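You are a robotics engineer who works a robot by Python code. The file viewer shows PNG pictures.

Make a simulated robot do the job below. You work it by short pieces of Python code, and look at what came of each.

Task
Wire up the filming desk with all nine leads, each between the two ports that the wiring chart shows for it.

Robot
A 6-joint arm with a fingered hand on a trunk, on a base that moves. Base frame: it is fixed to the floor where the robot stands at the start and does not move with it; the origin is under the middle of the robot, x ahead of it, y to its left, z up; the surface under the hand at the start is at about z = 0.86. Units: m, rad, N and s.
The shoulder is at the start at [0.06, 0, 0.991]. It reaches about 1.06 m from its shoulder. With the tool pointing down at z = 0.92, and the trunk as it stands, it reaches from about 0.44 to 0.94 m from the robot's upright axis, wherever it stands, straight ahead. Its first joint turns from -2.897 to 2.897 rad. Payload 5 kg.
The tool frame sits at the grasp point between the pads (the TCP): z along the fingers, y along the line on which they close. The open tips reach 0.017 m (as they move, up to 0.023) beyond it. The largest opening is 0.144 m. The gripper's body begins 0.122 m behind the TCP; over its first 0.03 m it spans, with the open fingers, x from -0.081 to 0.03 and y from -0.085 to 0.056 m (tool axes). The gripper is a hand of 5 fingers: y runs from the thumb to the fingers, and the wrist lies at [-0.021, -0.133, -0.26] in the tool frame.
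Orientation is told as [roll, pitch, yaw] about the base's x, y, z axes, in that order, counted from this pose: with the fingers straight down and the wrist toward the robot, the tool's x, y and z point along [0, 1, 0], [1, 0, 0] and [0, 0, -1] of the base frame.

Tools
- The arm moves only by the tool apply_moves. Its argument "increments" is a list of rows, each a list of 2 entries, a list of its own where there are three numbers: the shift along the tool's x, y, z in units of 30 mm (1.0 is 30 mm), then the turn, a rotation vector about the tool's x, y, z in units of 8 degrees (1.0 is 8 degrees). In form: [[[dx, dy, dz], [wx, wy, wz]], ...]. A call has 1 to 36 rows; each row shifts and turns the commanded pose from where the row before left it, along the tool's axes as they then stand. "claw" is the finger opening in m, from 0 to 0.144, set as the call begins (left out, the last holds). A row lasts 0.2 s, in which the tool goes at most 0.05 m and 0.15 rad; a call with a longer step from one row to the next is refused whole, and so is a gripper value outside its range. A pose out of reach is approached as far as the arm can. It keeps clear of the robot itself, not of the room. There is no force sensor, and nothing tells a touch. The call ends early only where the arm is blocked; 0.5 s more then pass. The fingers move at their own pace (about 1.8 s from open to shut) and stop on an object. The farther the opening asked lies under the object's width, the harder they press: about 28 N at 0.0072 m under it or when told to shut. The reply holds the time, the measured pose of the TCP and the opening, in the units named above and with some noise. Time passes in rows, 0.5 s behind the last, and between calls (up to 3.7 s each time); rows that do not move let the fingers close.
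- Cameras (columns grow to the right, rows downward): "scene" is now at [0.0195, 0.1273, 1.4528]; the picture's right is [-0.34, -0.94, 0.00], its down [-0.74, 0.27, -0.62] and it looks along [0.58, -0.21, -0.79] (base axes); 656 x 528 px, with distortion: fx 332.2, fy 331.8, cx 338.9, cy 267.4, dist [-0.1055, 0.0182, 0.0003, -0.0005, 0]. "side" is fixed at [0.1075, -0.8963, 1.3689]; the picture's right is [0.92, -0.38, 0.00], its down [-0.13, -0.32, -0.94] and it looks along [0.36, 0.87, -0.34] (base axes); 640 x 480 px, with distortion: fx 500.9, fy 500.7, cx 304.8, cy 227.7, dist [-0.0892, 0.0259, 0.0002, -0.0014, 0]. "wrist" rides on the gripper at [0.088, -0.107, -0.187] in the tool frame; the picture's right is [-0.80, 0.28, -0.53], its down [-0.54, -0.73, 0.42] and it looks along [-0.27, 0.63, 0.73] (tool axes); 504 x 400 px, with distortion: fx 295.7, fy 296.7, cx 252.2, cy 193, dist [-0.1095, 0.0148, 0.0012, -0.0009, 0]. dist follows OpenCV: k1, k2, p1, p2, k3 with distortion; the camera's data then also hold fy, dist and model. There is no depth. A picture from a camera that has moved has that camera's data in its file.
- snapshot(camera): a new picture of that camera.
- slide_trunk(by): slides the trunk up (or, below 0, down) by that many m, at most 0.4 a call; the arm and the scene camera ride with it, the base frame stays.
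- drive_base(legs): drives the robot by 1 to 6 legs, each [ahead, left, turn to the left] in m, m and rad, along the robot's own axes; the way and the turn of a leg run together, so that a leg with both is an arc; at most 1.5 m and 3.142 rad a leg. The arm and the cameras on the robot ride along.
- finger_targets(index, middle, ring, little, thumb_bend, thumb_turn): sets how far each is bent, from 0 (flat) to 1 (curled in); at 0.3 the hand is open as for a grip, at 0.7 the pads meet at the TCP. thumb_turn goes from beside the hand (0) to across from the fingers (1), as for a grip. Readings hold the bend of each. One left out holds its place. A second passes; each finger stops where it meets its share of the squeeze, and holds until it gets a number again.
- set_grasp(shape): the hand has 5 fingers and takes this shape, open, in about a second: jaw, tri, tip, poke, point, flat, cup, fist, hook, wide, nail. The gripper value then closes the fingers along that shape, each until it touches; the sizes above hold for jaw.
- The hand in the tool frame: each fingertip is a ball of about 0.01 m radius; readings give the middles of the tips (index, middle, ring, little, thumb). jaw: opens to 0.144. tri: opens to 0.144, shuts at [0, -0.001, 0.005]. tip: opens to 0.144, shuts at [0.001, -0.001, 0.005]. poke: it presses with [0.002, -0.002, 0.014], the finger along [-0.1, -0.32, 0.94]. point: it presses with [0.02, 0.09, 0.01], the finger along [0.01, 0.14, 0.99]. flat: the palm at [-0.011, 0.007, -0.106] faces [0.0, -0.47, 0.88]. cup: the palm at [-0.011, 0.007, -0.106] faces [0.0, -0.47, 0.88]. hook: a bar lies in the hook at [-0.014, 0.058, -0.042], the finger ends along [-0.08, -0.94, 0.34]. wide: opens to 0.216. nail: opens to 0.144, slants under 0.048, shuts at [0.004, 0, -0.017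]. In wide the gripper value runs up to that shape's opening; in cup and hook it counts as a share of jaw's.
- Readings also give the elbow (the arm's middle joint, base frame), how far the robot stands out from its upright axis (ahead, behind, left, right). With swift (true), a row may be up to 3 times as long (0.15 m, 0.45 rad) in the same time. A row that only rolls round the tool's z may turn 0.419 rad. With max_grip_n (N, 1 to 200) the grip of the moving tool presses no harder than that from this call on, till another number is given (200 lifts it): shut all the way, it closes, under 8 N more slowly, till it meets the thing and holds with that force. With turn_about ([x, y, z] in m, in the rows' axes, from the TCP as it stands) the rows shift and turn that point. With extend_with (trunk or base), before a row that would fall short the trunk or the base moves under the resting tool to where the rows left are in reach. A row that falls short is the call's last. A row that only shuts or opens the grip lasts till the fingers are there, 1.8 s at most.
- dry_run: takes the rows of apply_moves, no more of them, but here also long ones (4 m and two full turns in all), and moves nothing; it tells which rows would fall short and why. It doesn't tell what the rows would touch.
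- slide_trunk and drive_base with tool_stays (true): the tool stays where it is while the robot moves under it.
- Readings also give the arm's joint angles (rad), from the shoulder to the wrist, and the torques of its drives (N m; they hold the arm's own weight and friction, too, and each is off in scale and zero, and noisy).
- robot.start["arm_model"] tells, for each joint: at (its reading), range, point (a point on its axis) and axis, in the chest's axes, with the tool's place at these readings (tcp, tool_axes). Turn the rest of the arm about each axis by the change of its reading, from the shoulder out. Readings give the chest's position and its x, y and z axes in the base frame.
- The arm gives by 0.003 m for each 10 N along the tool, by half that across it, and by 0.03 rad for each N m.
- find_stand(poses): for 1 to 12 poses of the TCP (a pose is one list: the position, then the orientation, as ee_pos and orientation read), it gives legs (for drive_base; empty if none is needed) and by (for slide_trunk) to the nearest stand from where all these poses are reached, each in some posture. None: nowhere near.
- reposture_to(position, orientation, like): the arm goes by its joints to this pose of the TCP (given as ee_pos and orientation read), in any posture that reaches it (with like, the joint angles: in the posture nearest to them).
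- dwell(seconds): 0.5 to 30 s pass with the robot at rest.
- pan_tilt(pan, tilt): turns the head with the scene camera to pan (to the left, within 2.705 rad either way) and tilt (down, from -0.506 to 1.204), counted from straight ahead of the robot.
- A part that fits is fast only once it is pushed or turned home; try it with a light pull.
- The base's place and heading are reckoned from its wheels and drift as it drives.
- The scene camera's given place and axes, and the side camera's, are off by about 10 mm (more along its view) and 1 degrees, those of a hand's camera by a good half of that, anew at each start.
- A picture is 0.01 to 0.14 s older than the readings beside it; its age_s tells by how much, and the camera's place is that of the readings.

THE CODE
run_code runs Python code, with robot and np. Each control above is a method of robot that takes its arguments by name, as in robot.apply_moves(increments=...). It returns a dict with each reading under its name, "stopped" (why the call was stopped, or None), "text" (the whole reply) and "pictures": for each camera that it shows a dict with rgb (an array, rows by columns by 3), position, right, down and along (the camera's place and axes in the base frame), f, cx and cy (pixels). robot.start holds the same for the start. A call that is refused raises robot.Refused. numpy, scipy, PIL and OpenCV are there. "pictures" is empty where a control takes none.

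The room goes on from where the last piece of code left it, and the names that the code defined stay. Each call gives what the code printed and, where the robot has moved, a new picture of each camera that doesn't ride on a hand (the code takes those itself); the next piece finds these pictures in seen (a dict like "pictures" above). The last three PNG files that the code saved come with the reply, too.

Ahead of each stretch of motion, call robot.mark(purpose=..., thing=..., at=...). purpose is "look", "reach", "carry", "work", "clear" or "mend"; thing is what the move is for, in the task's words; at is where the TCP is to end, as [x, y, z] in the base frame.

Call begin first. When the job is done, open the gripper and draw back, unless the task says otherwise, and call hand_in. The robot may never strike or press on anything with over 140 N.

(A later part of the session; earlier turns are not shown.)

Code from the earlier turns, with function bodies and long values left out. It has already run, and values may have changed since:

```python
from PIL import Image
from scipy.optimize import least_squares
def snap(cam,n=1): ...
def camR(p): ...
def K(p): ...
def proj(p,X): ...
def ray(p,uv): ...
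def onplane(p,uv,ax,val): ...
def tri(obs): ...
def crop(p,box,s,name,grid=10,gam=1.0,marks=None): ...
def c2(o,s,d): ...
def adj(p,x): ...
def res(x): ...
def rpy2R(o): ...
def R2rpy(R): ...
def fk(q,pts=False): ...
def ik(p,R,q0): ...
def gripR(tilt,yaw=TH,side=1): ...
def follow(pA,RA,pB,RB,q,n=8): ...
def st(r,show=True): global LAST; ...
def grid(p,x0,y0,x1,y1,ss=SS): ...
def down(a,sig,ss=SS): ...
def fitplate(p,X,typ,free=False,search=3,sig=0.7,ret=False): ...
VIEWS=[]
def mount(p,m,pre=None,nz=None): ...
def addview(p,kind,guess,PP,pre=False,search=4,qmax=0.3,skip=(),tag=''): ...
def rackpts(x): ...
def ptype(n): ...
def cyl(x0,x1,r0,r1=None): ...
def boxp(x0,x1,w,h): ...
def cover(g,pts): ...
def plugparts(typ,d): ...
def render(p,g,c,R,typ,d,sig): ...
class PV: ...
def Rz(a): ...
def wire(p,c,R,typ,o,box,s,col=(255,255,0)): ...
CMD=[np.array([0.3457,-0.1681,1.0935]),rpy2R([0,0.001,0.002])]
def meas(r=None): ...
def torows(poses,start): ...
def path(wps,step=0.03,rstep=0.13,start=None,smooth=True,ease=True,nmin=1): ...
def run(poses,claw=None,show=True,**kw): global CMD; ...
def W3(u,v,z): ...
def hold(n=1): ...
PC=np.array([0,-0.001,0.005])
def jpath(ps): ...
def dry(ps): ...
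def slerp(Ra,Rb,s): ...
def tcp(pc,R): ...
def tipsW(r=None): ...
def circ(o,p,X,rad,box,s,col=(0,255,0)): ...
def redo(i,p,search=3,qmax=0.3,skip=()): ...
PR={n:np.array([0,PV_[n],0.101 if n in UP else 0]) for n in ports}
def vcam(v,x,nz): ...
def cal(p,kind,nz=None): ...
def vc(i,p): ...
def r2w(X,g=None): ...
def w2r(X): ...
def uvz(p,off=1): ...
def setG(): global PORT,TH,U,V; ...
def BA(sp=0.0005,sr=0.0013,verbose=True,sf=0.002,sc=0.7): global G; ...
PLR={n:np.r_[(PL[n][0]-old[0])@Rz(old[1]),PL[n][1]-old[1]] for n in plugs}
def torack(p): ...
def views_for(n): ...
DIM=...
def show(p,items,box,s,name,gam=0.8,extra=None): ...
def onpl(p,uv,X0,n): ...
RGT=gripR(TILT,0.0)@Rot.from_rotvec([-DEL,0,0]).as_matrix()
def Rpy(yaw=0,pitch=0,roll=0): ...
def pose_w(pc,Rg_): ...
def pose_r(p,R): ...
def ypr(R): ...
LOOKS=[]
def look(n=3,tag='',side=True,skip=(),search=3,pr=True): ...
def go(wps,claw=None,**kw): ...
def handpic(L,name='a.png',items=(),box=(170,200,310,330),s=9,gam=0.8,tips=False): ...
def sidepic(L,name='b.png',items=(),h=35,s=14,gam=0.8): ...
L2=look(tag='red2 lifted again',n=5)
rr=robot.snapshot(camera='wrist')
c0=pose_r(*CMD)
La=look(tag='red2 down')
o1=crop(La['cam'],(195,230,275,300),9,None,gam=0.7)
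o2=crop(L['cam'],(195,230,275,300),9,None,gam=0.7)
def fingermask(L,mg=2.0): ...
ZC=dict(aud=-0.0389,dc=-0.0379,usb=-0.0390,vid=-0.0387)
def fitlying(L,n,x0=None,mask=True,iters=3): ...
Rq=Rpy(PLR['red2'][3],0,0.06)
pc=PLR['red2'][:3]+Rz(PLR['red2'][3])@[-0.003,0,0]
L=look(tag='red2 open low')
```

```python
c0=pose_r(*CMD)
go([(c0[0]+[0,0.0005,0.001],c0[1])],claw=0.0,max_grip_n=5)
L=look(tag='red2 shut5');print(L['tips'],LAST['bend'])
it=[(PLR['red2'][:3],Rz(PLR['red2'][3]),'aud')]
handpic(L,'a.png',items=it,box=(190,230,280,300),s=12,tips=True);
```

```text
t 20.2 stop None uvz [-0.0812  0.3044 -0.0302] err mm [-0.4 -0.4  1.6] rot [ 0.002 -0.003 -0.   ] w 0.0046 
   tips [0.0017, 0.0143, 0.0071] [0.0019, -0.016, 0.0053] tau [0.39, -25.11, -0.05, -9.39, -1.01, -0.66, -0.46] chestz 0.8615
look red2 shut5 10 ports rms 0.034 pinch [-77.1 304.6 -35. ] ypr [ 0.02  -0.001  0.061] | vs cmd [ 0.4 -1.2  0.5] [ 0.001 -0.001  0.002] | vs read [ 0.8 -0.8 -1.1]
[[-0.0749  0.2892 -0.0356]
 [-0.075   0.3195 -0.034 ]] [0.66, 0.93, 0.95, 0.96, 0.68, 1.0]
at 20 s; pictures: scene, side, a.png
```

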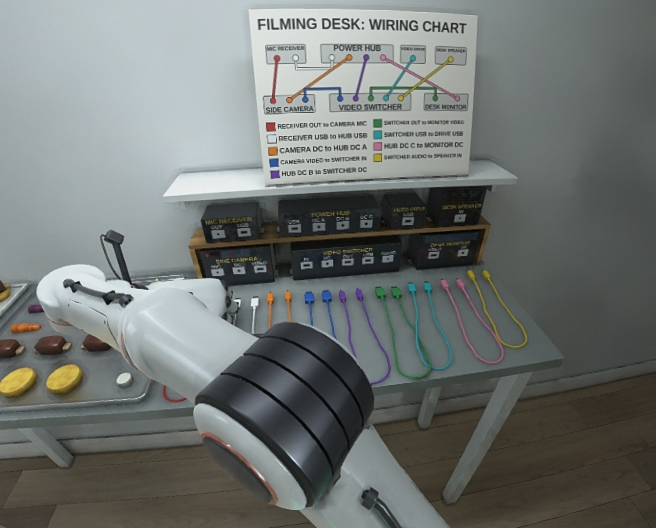

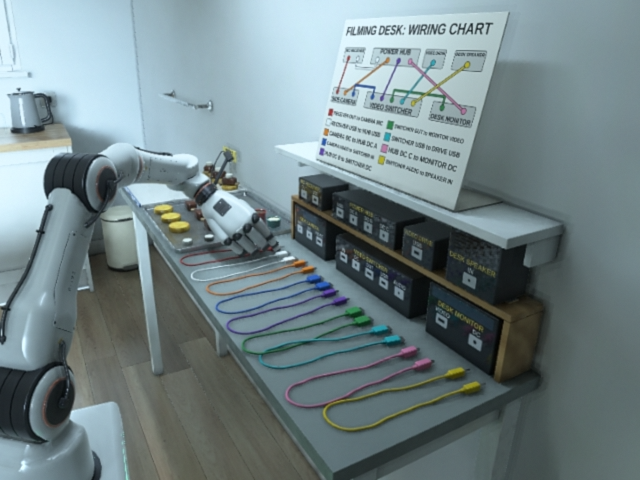

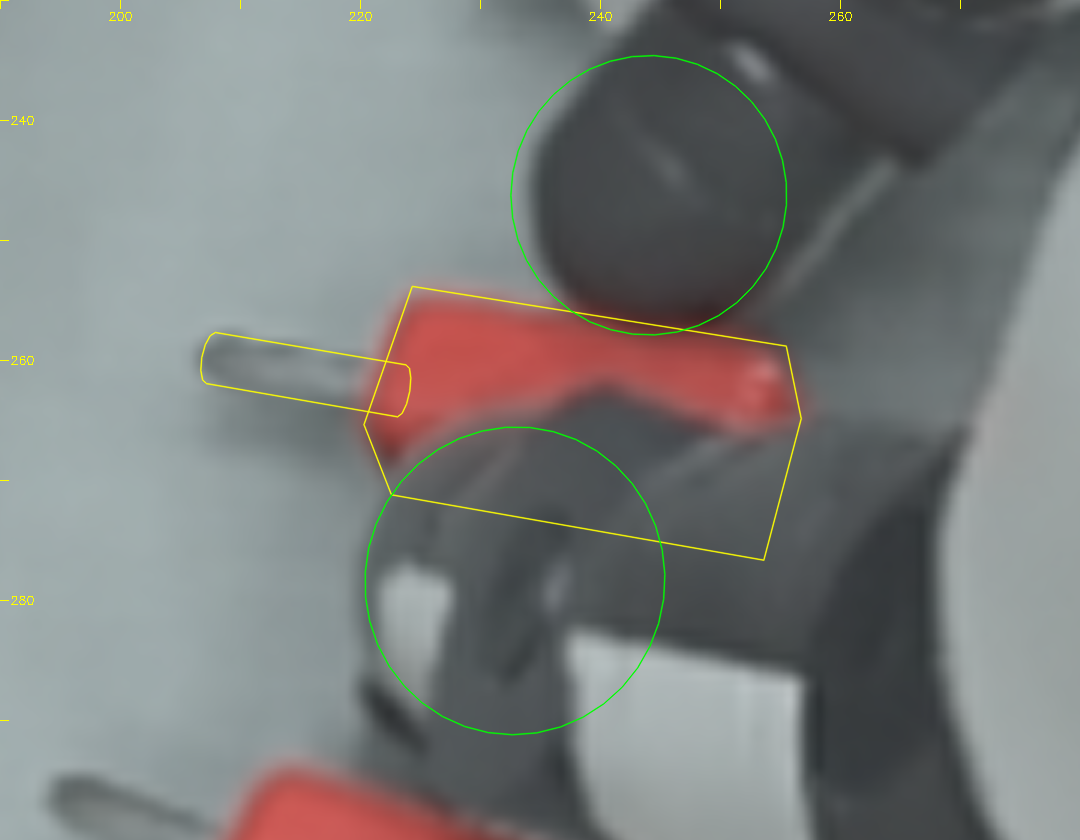

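```python
PLR['red2']=fitlying(L,'red2')
HELD=dict(n='red2',c=L['R'].T@(PLR['red2'][:3]-L['pc']),R=L['R'].T@Rz(PLR['red2'][3]));print(HELD['c'],ypr(HELD['R']))
def tipoff(typ): return np.array([DIM[typ][0]/2+DIM[typ][3],0,0])
def hand_for(tip,Rp=np.eye(3)):
    Rh=Rp@HELD['R'].T;return np.array(tip)-Rp@tipoff(ptype(HELD['n']))-Rh@HELD['c'],Rh
def held(L): return (L['pc']+L['R']@HELD['c'],L['R']@HELD['R'],ptype(HELD['n']))
pc,Rh=hand_for(PR['C_MIC']+[-0.022,0,0])
robot.mark(purpose='carry',thing='red lead, first plug to the camera MIC port',at=pose_w(pc,Rh)[0].tolist())
c0=pose_r(*CMD)
go([(c0[0]+[0,0,0.015],c0[1]),(pc,Rh)],step=0.011)
L=look(tag='red2 carried',n=4);print(L['tips'],LAST['bend'])
handpic(L,items=[held(L)],box=(165,225,275,305),s=12);sidepic(L,items=[held(L)],h=28,s=18);
```

```text
lying red2 [-74.3 305.6 -38.9] 0.009 rms 2.0
[ 0.0029  0.0008 -0.0039] [-0.011   0.0008 -0.0615]
t 21.9 stop None uvz [-0.0561  0.3077  0.0079] err mm [-0.8 -0.4  0.3] rot [ 0.004  0.001 -0.002] w 0.0035 
   tips [0.0018, 0.009, 0.0058] [0.0012, -0.0126, 0.004] tau [0.47, -31.0, -0.46, -12.18, -2.73, -1.02, -0.03] chestz 0.8615
look red2 carried 12 ports rms 0.032 pinch [-52.8 308.8   4.5] ypr [ 0.01  -0.001  0.065] | vs cmd [-0.8 -0.2  0.7] [-0.001 -0.     0.003] | vs read [-0.   0.2  0.4]
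[[-0.0513  0.2987  0.0051]
 [-0.0521  0.3204  0.0061]] [0.7, 0.96, 0.97, 0.98, 0.68, 1.0]
at 22 s; pictures: scene, side, a.png, b.png
```

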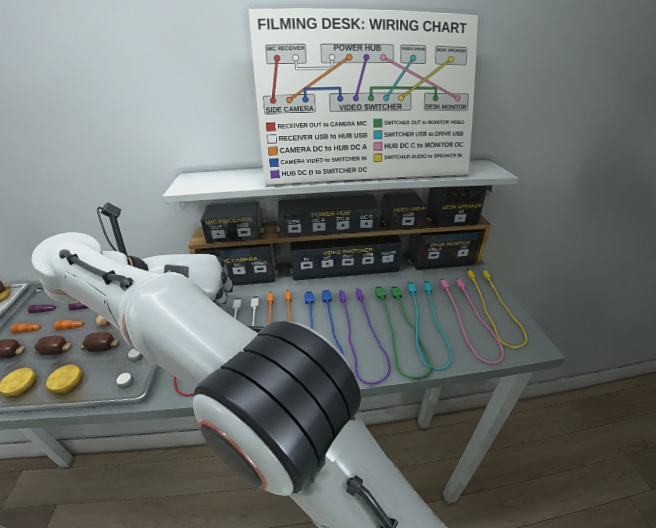

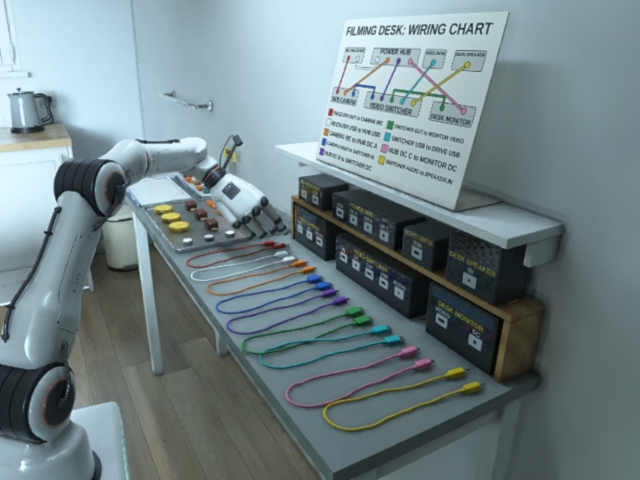

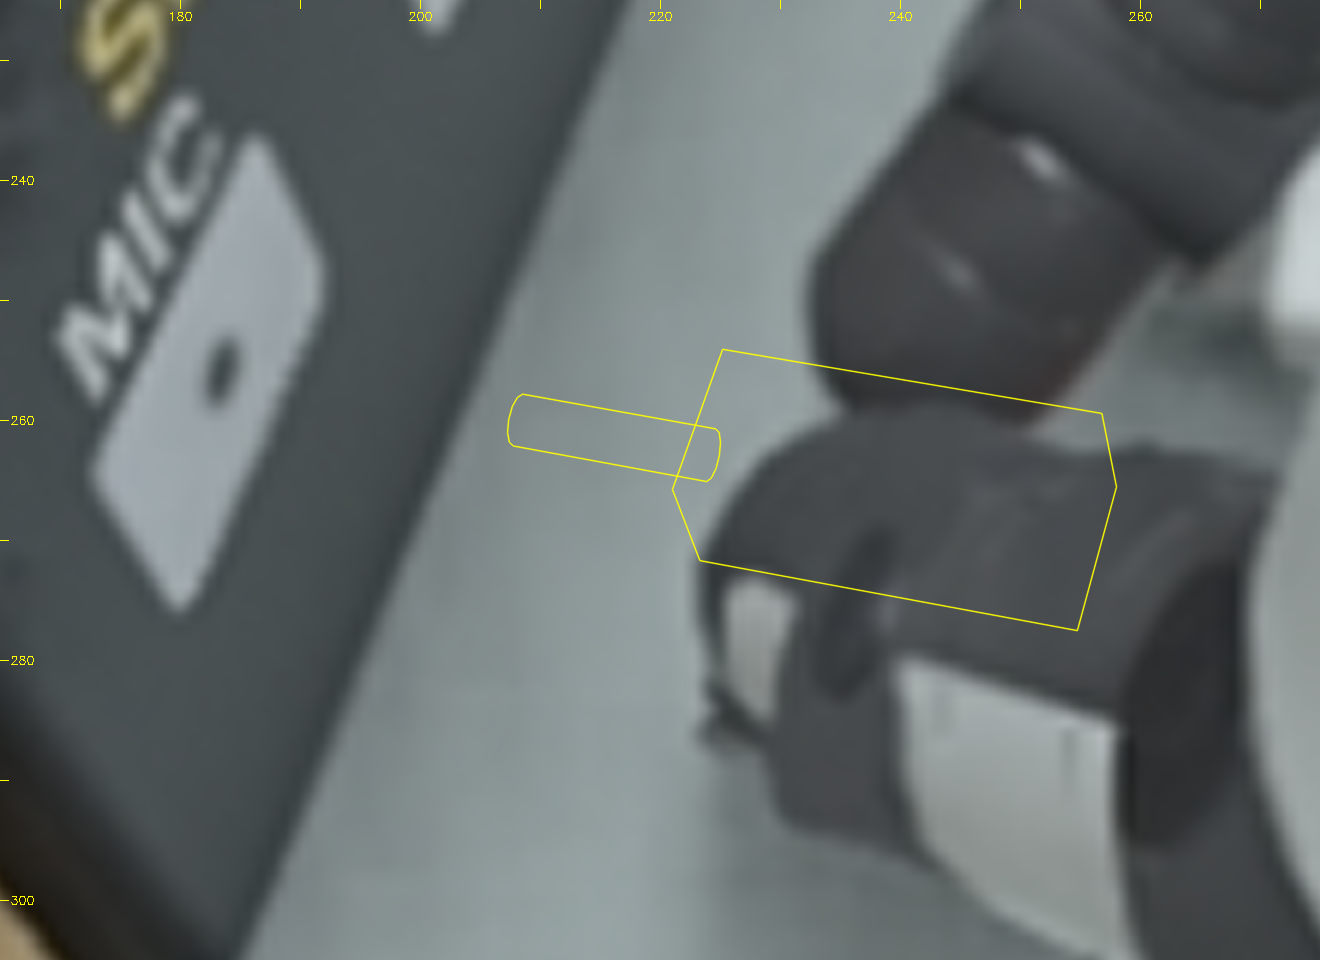

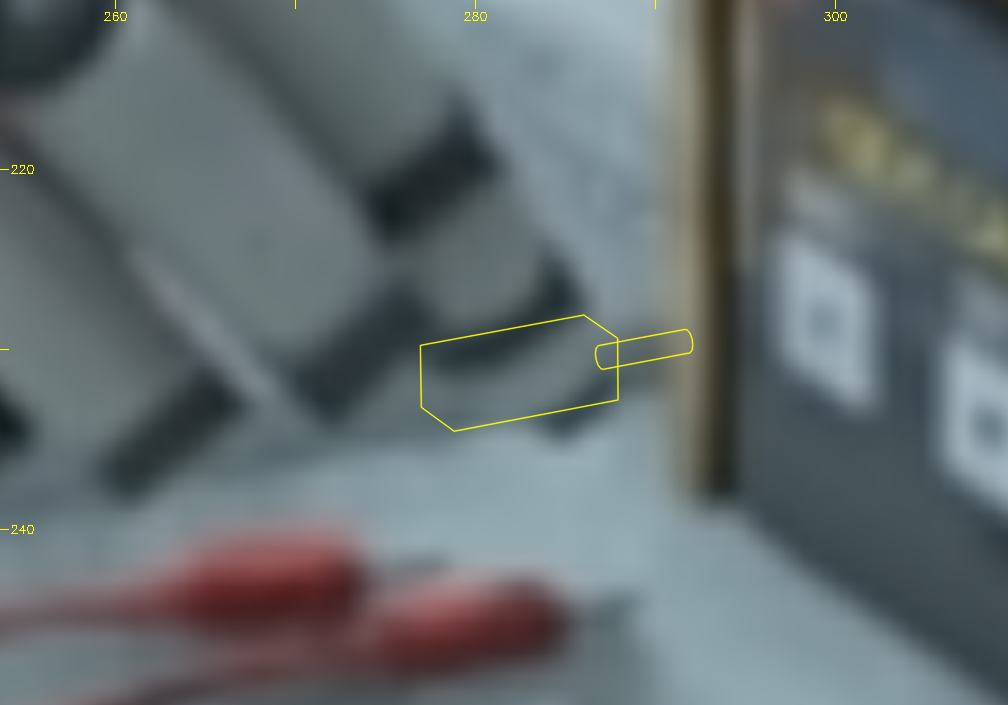

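```python
Dn=torack(cal(snap('side',12),'side'))
box=np.array([262,212,296,242.]);s=36
o=crop(Dn,box,s,None,gam=0.7)
for X in L['tips']: circ(o,Dn,X,0.01,box,s)
Image.fromarray(o).save('a.png')
Rt=L['R']@RGT
for y in(0.0,0.005):
    X=onpl(Dn,(284.8,234.7),L['pc']+Rt[:,1]*y,Rt[:,1]);print(y,(X-L['pc'])@Rt+PC,X-L['tips'][0])
PLR['red2']=None
for it_ in range(3):
    x=np.array([-0.068,0.306,0.0]) if it_==0 else s_.x
    v=PV(Dn,np.r_[x[:2],ZC['aud']],Rz(x[2]),'aud',m=2,excl=lambda g:(g[...,1]<244.8-0.45*(g[...,0]-273)))
    s_=least_squares(lambda x:v.res(np.r_[x[:2],ZC['aud']],Rz(x[2])),x,x_scale=[.001,.001,.05],max_nfev=10,loss='soft_l1')
print(s_.x);PLR['red2']=np.r_[s_.x[:2],ZC['aud'],s_.x[2]]
crop(L['cam'],(150,180,400,390),5,'b.png',gam=0.6)
```

```text
0.0 [-0.0024 -0.001   0.0213] [ 0.0074  0.0098 -0.0144]
0.005 [-0.0027  0.004   0.0182] [ 0.005   0.0049 -0.0123]
[-0.0582  0.3118 -0.1169]
at 22 s; pictures: a.png, b.png
```

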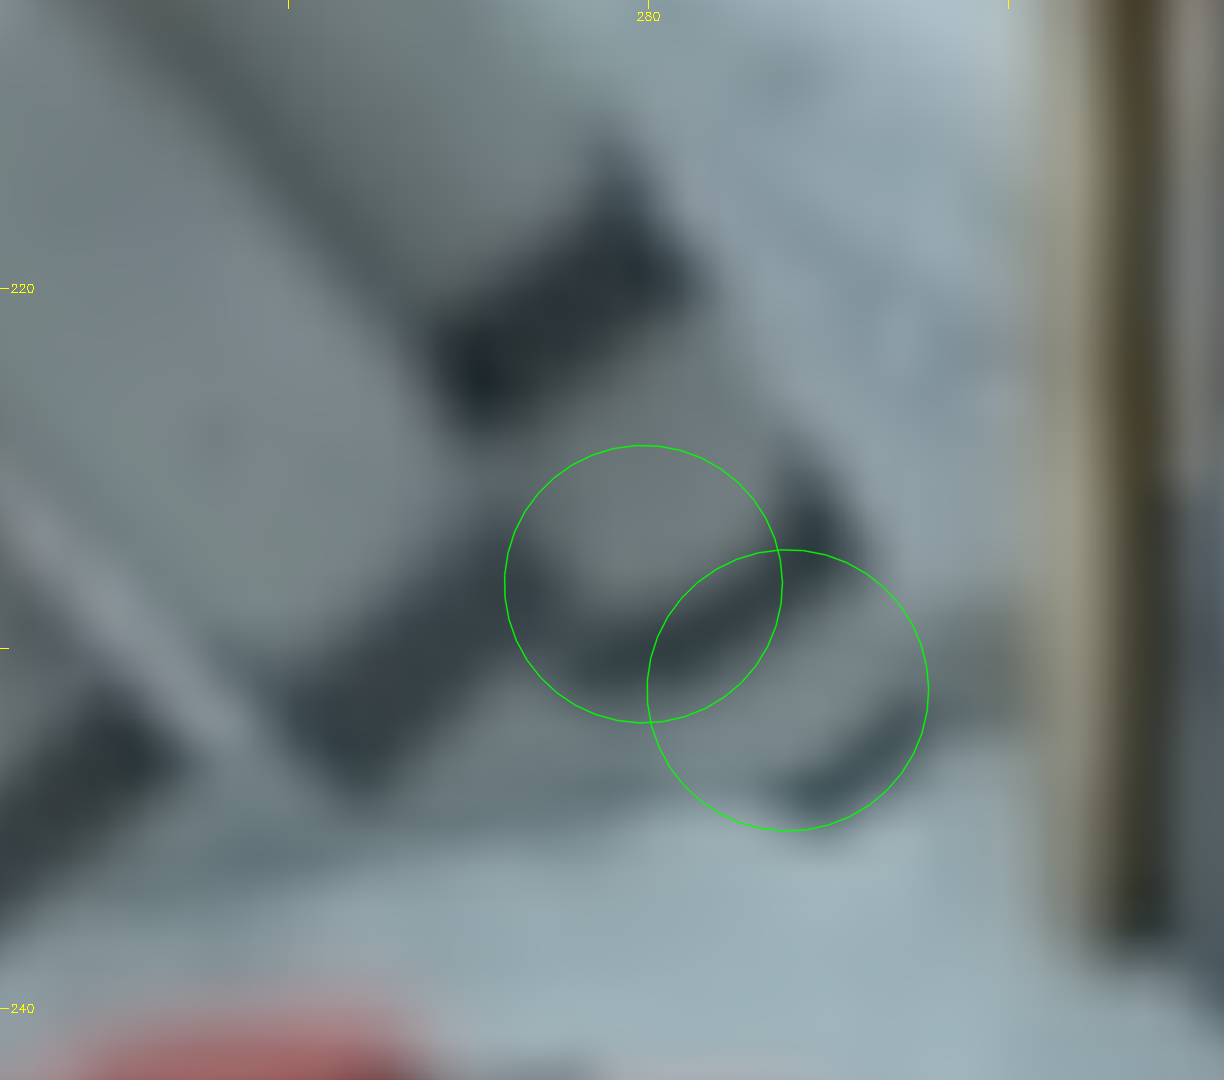

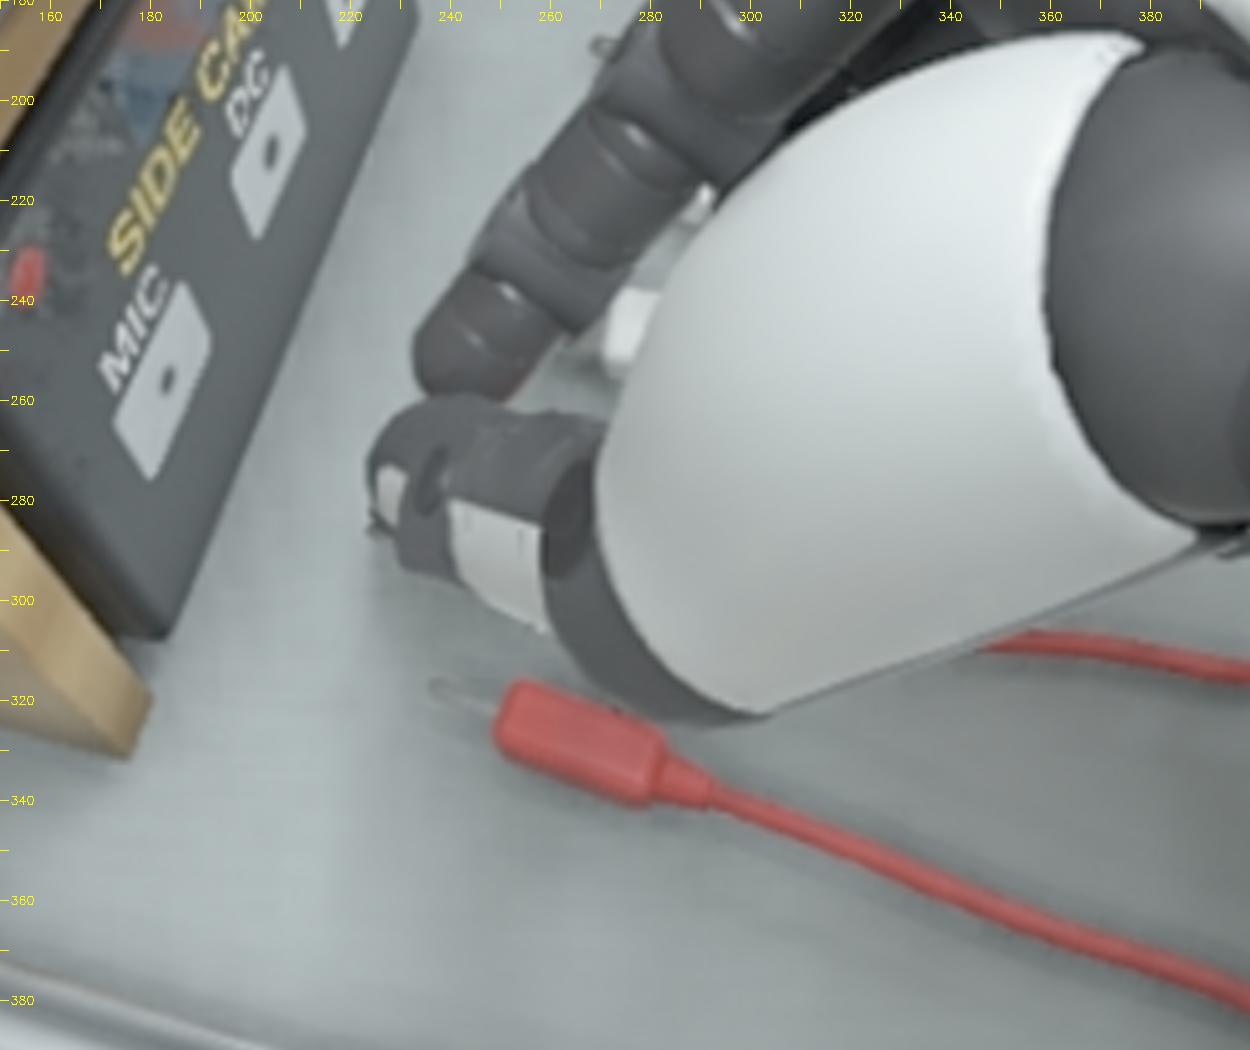

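```python
robot.mark(purpose='mend',thing='red lead: take the slipped plug with the nail pinch',at=pose_w([-0.06,0.311,-0.03],np.eye(3))[0].tolist())
st(robot.set_grasp(shape='nail'),False)
c0=pose_r(*CMD)
go([(c0[0]+[-0.008,0,0],Rpy(-0.08,0,0.03))],claw=0.02,max_grip_n=20)
print(LAST['text'])
L=look(tag='nail 20',n=4);print(L['tips'])
Dn=torack(cal(snap('side',10),'side'))
box=np.array([225,200,296,255.]);s=20
o=crop(Dn,box,s,None,gam=0.7)
for X in L['tips']: circ(o,Dn,X,0.01,box,s)
Image.fromarray(o).save('a.png')
handpic(L,'b.png',box=(170,190,330,340),s=8,tips=True,gam=0.6);
```

```text
t 23.7 stop None uvz [-0.0645  0.3076  0.0073] err mm [-1.1 -1.  -0.3] rot [-0.002 -0.002 -0.003] w 0.1031 
   tips [-0.0008, 0.061, 0.0053] [0.0005, -0.0618, 0.0044] tau [0.84, -32.29, -0.24, -12.02, -2.75, -1.28, -0.08] chestz 0.8615
t: 23.7
ee_pos: [0.5117, 0.2295, 0.9138]
orientation: [0.718, -0.031, -1.599]
gripper_width: 0.1031
shape: nail
bend: [0.41, 0.93, 0.95, 0.96, 0.42, 0.99]
fingertips: [[-0.0008, 0.061, 0.0053], [-0.0122, -0.0041, -0.067], [-0.0362, -0.0096, -0.0792], [-0.0521, -0.0117, -0.0879], [0.0005, -0.0618, 0.0044]]
joint angles: [-0.967, 0.691, 0.0, 1.012, -1.646, 2.142, 2.056]
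joint torques: [0.84, -32.29, -0.24, -12.02, -2.75, -1.28, -0.08]
elbow: [0.0948, 0.0311, 1.1091]
joints allow a turn about the tool's z of: [1.396, -2.443]
trunk travel left (down, up): [-0.27, 0.32]
robot x, y, heading: [-0.1093, -0.1777, 0.004]
stands out: [0.644, 0.319, 0.615, 0.319]
chest position: [-0.109, -0.1759, 0.8615]
chest axes: [[1.0, 0.0012, -0.0009], [-0.0012, 1.0, -0.0019], [0.0009, 0.0019, 1.0]]
head pan, tilt: [-0.052, 0.618]
look nail 20 14 ports rms 0.049 pinch [-60.  308.4   3.6] ypr [-0.082 -0.001  0.027] | vs cmd [ 0.  -0.6 -0.3] [-0.002 -0.001 -0.003] | vs read [1.1 0.4 0. ]
[[-0.0686  0.247   0.0048]
 [-0.0519  0.3686  0.0024]]
at 24 s; pictures: scene, side, a.png, b.png
```

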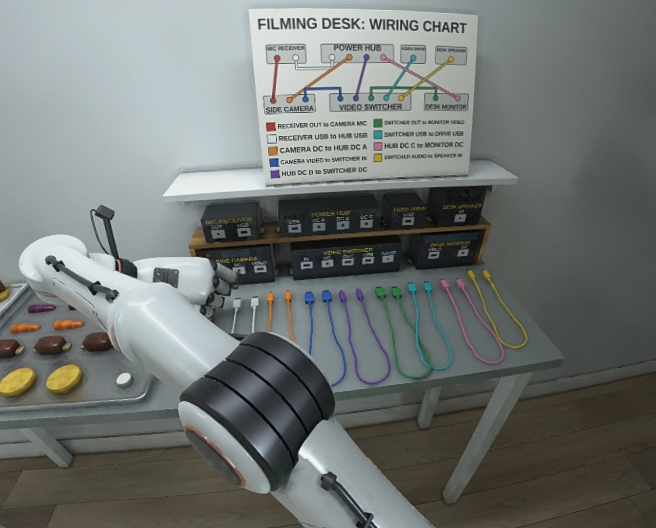

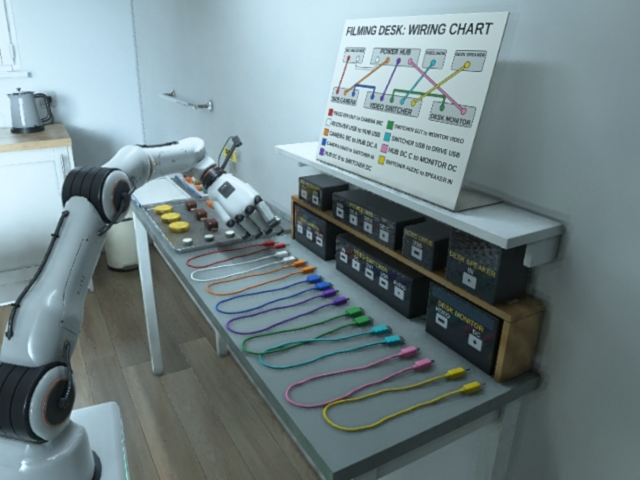

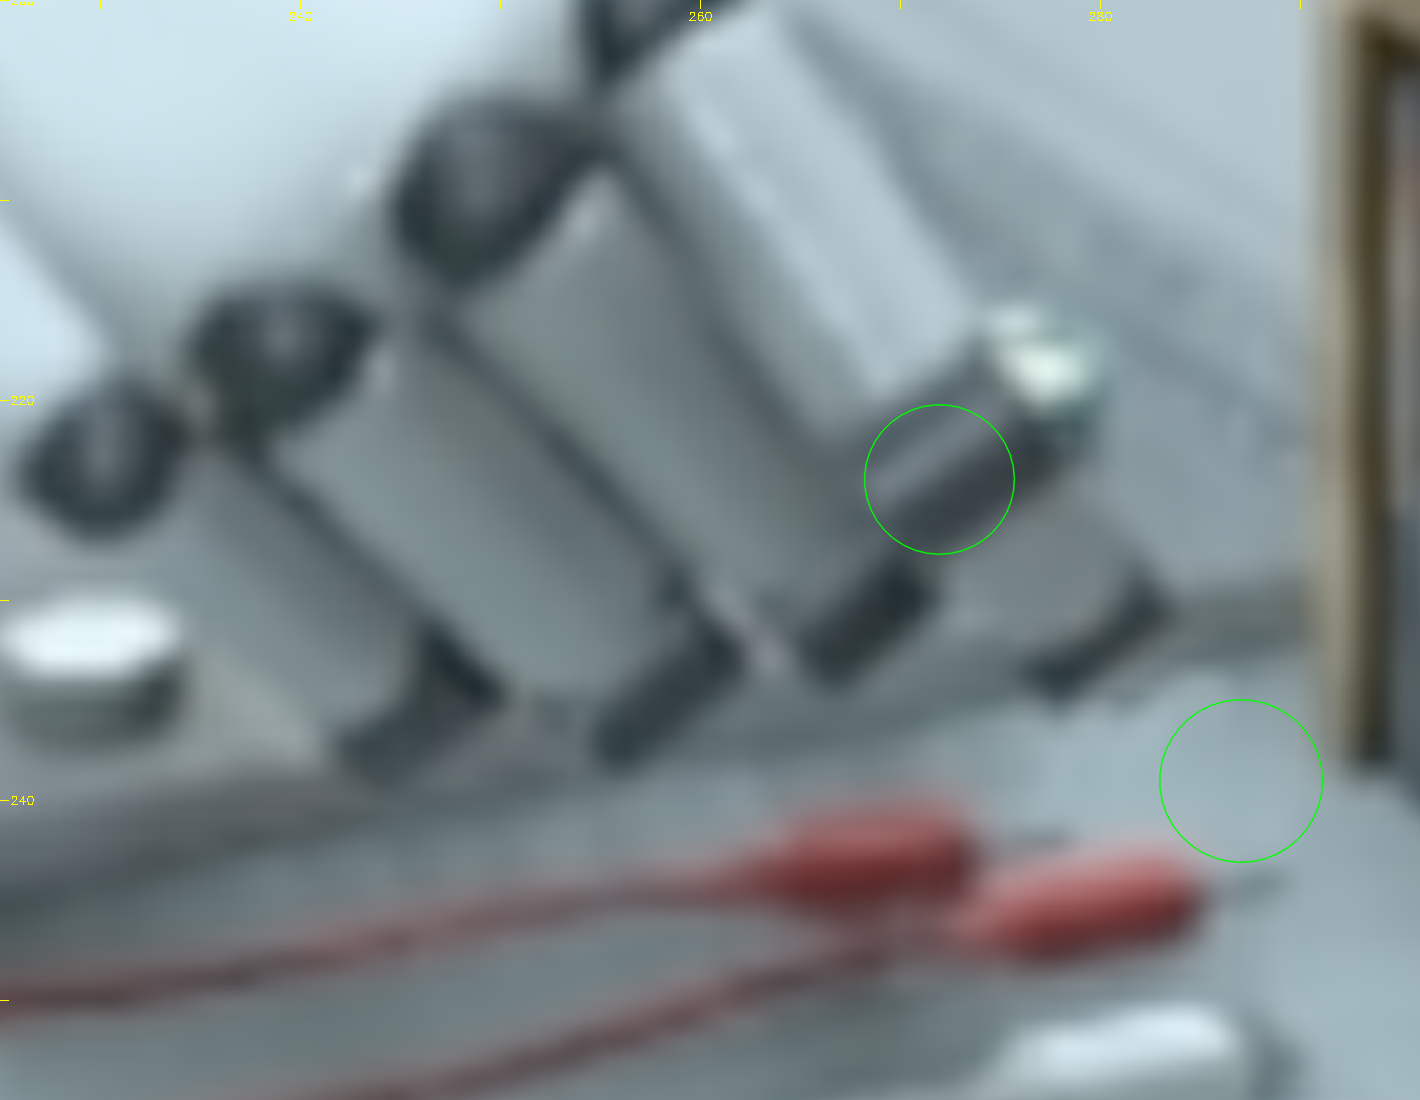

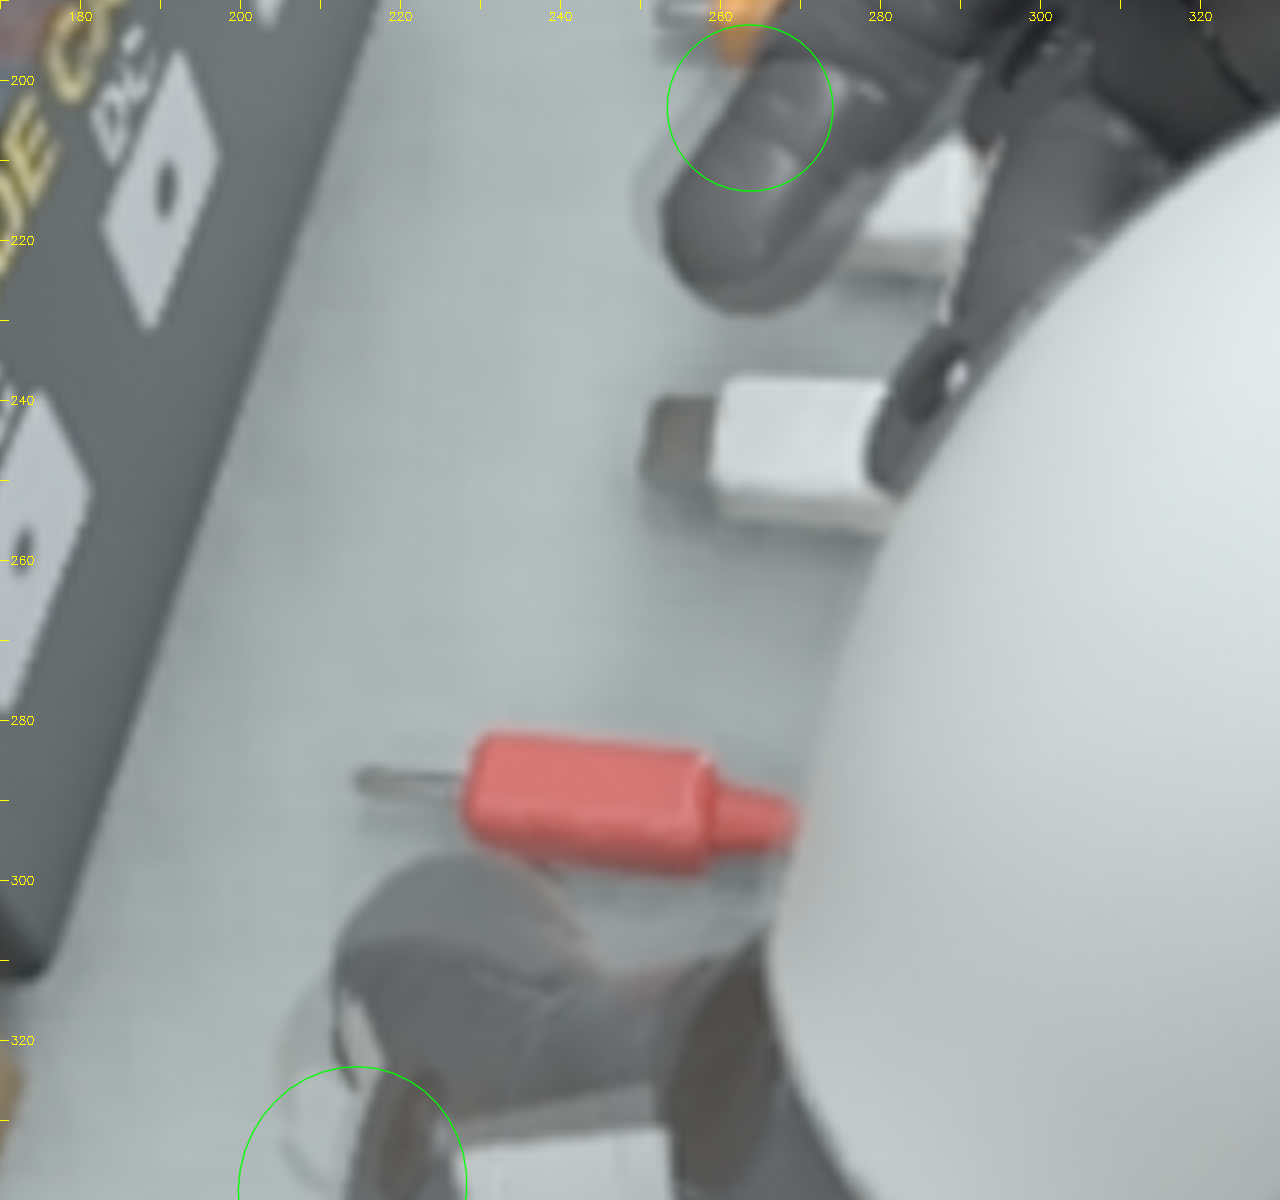

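```python
st(robot.dwell(seconds=0.5));print(LAST['fingertips'])
L=look(tag='nail 20',n=4);print(L['tips'])
Dn=torack(cal(snap('side',10),'side'))
box=np.array([225,200,296,255.]);s=20
o=crop(Dn,box,s,None,gam=0.7)
for X in L['tips']: circ(o,Dn,X,0.01,box,s)
Image.fromarray(o).save('a.png')
handpic(L,'b.png',box=(170,190,330,340),s=8,tips=True,gam=0.6);
```

```text
t 24.8 stopped None pos [0.5115, 0.2298, 0.9142] ori [0.719, -0.031, -1.6] w 0.0325 
 q [-0.969, 0.691, 0.0, 1.012, -1.648, 2.14, 2.058] tau [0.82, -31.69, -0.23, -12.28, -2.6, -1.05, -0.07] 
 chest [-0.109, -0.1759, 0.8615] base [-0.1093, -0.1777, 0.004] tips [0.0028, 0.0239, -0.0172] [0.0022, -0.0286, -0.0181] bend [0.72, 0.93, 0.95, 0.96, 0.48, 1.0]
[[0.0028, 0.0239, -0.0172], [-0.0122, -0.0041, -0.067], [-0.0362, -0.0096, -0.0792], [-0.0521, -0.0117, -0.0879], [0.0022, -0.0286, -0.0181]]
look nail 20 14 ports rms 0.048 pinch [-60.1 308.7   4. ] ypr [-0.083 -0.002  0.027] | vs cmd [-0.2 -0.2  0.2] [-0.003 -0.002 -0.003] | vs read [1.1 0.4 0.1]
[[-0.0758  0.2863  0.0234]
 [-0.0698  0.3385  0.022 ]]
at 25 s; pictures: scene, side, a.png, b.png
```

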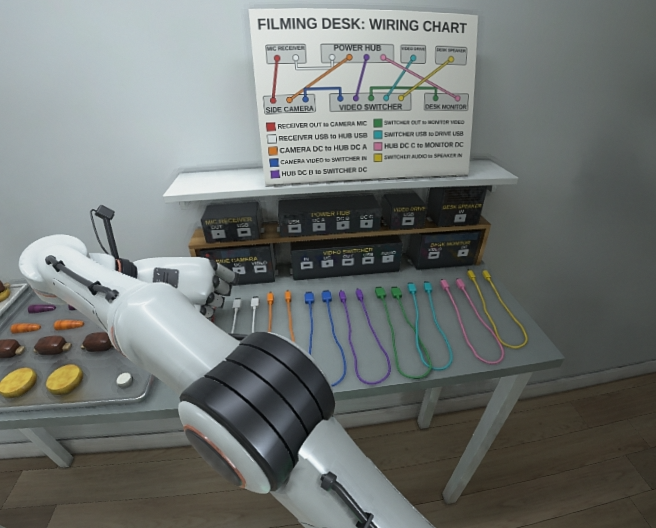

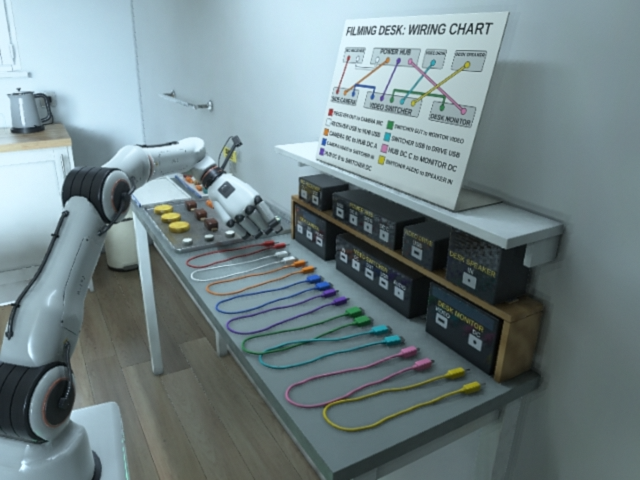

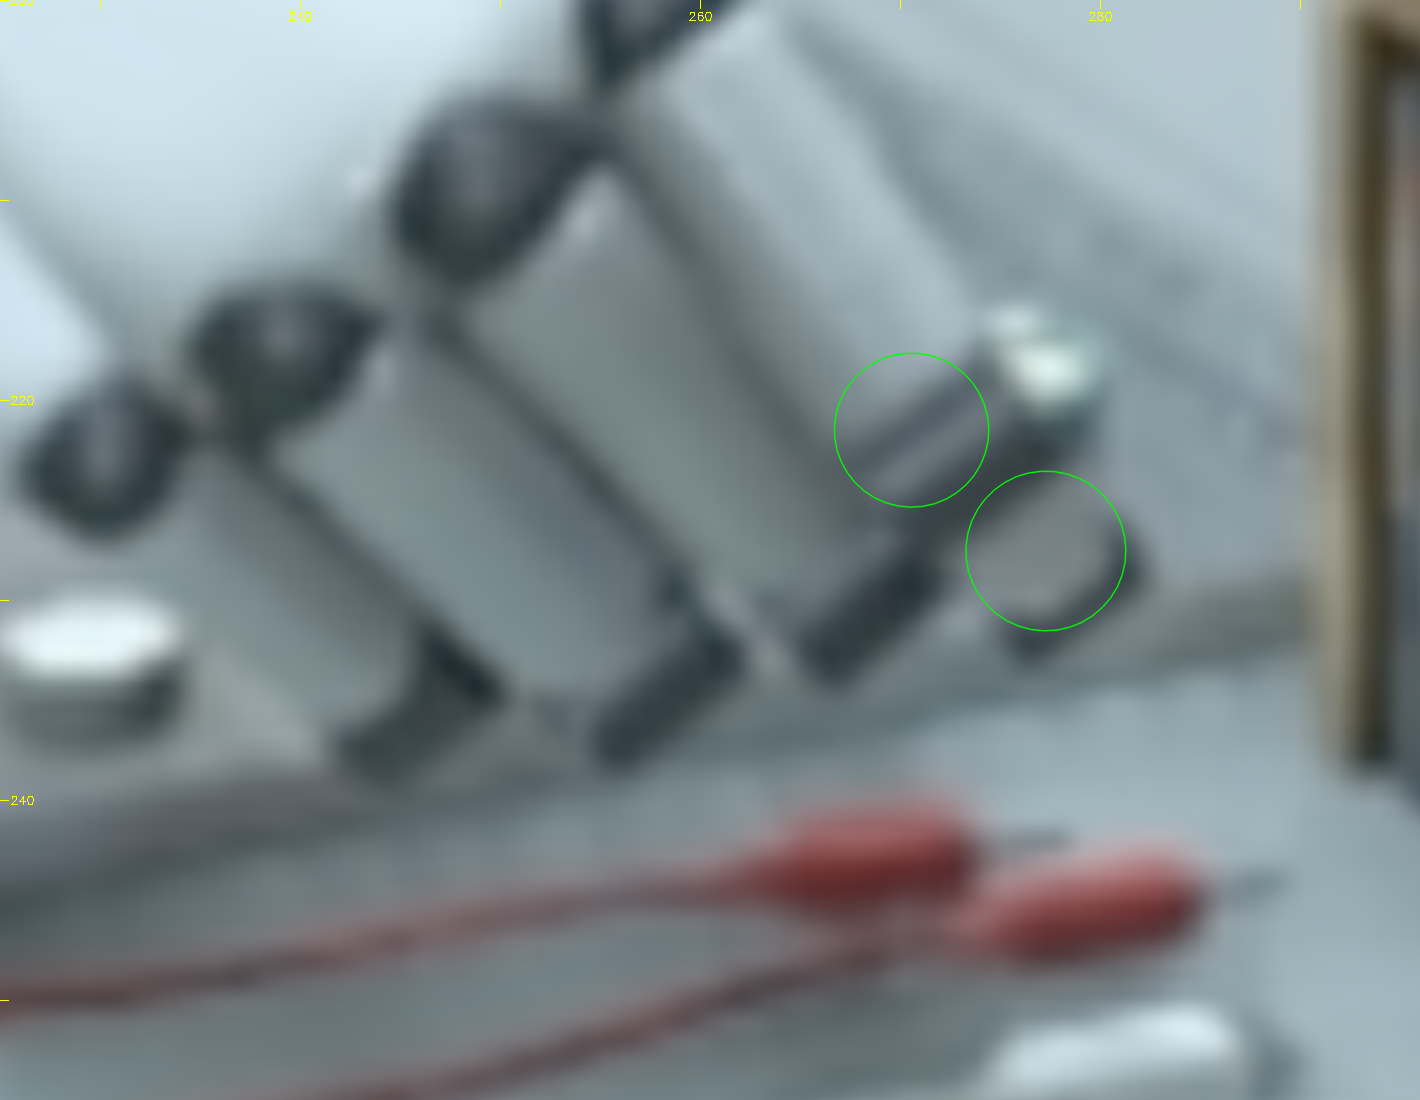

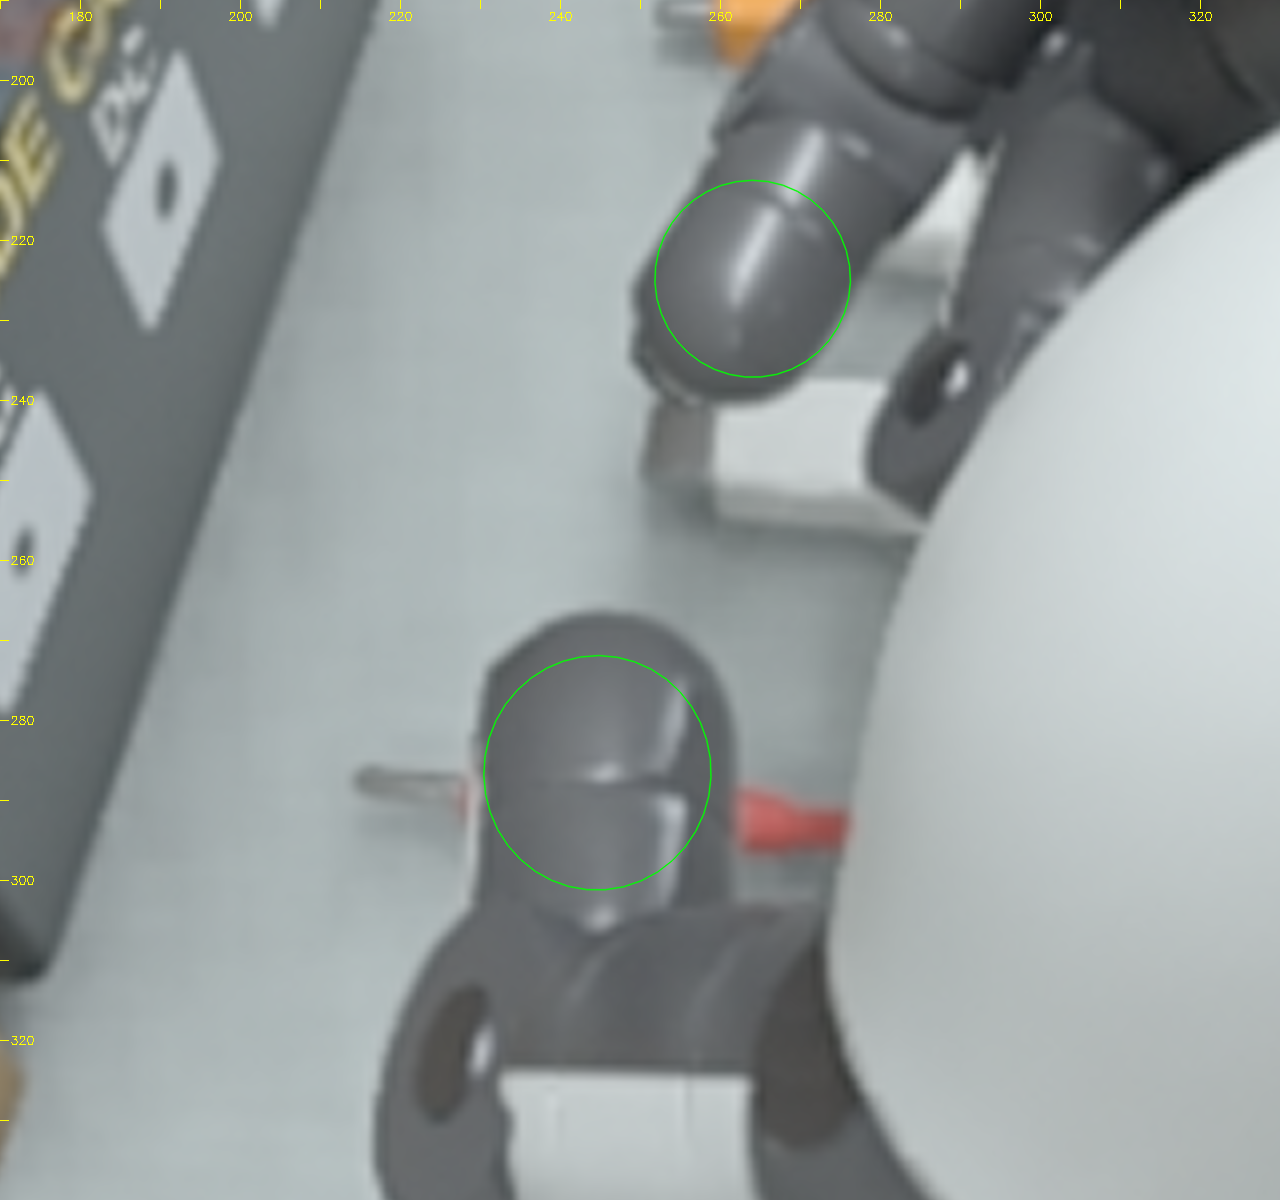

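```python
PLR['red2']=fitlying(LOOKS[-2],'red2',PLR['red2'],mask=False)
st(robot.set_grasp(shape='tip'),False)
run(hold(1),claw=0.016,max_grip_n=20)
Rq=Rpy(PLR['red2'][3],0,0.05);pc=PLR['red2'][:3]+Rz(PLR['red2'][3])@[-0.003,0,0];pc[2]=-0.035
go([(pc+[0,0,0.018],Rq),(pc,Rq)],step=0.011)
L=look(tag='red2 open 3');print(L['tips'])
PLR['red2']=fitlying(L,'red2')
it=[(PLR['red2'][:3],Rz(PLR['red2'][3]),'aud')]
handpic(L,'a.png',items=it,box=(190,225,280,305),s=12,tips=True);
```

```text
lying red2 [-56.5 312.3 -38.9] 0.008 rms 1.47
t 28.9 stop None uvz [-0.0646  0.3079  0.0077] err mm [-1.3 -0.6  0.1] rot [-0.003 -0.003 -0.001] w 0.0153 
   tips [0.0022, 0.0068, 0.0029] [0.0008, -0.0119, 0.0028] tau [0.72, -31.93, -0.29, -12.08, -2.58, -1.02, -0.07] chestz 0.8615
t 30.4 stop None uvz [-0.0615  0.3093 -0.0303] err mm [ 1.3 -2.2  1. ] rot [ 0.002 -0.005 -0.001] w 0.0157 
   tips [0.0007, 0.0174, 0.0056] [0.002, -0.0175, 0.0041] tau [0.03, -28.75, -0.12, -10.56, -1.73, -0.61, -0.27] chestz 0.8615
look red2 open 3 10 ports rms 0.04 pinch [-57.4 310.9 -34.9] ypr [ 0.008 -0.004  0.051] | vs cmd [ 2.1 -1.4  0.1] [ 0.    -0.004  0.001] | vs read [ 0.7  0.7 -0.8]
[[-0.0573  0.2925 -0.0347]
 [-0.0558  0.3274 -0.033 ]]
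lying red2 [-56.3 310.9 -38.9] 0.016 rms 2.16
at 31 s; pictures: scene, side, a.png
```

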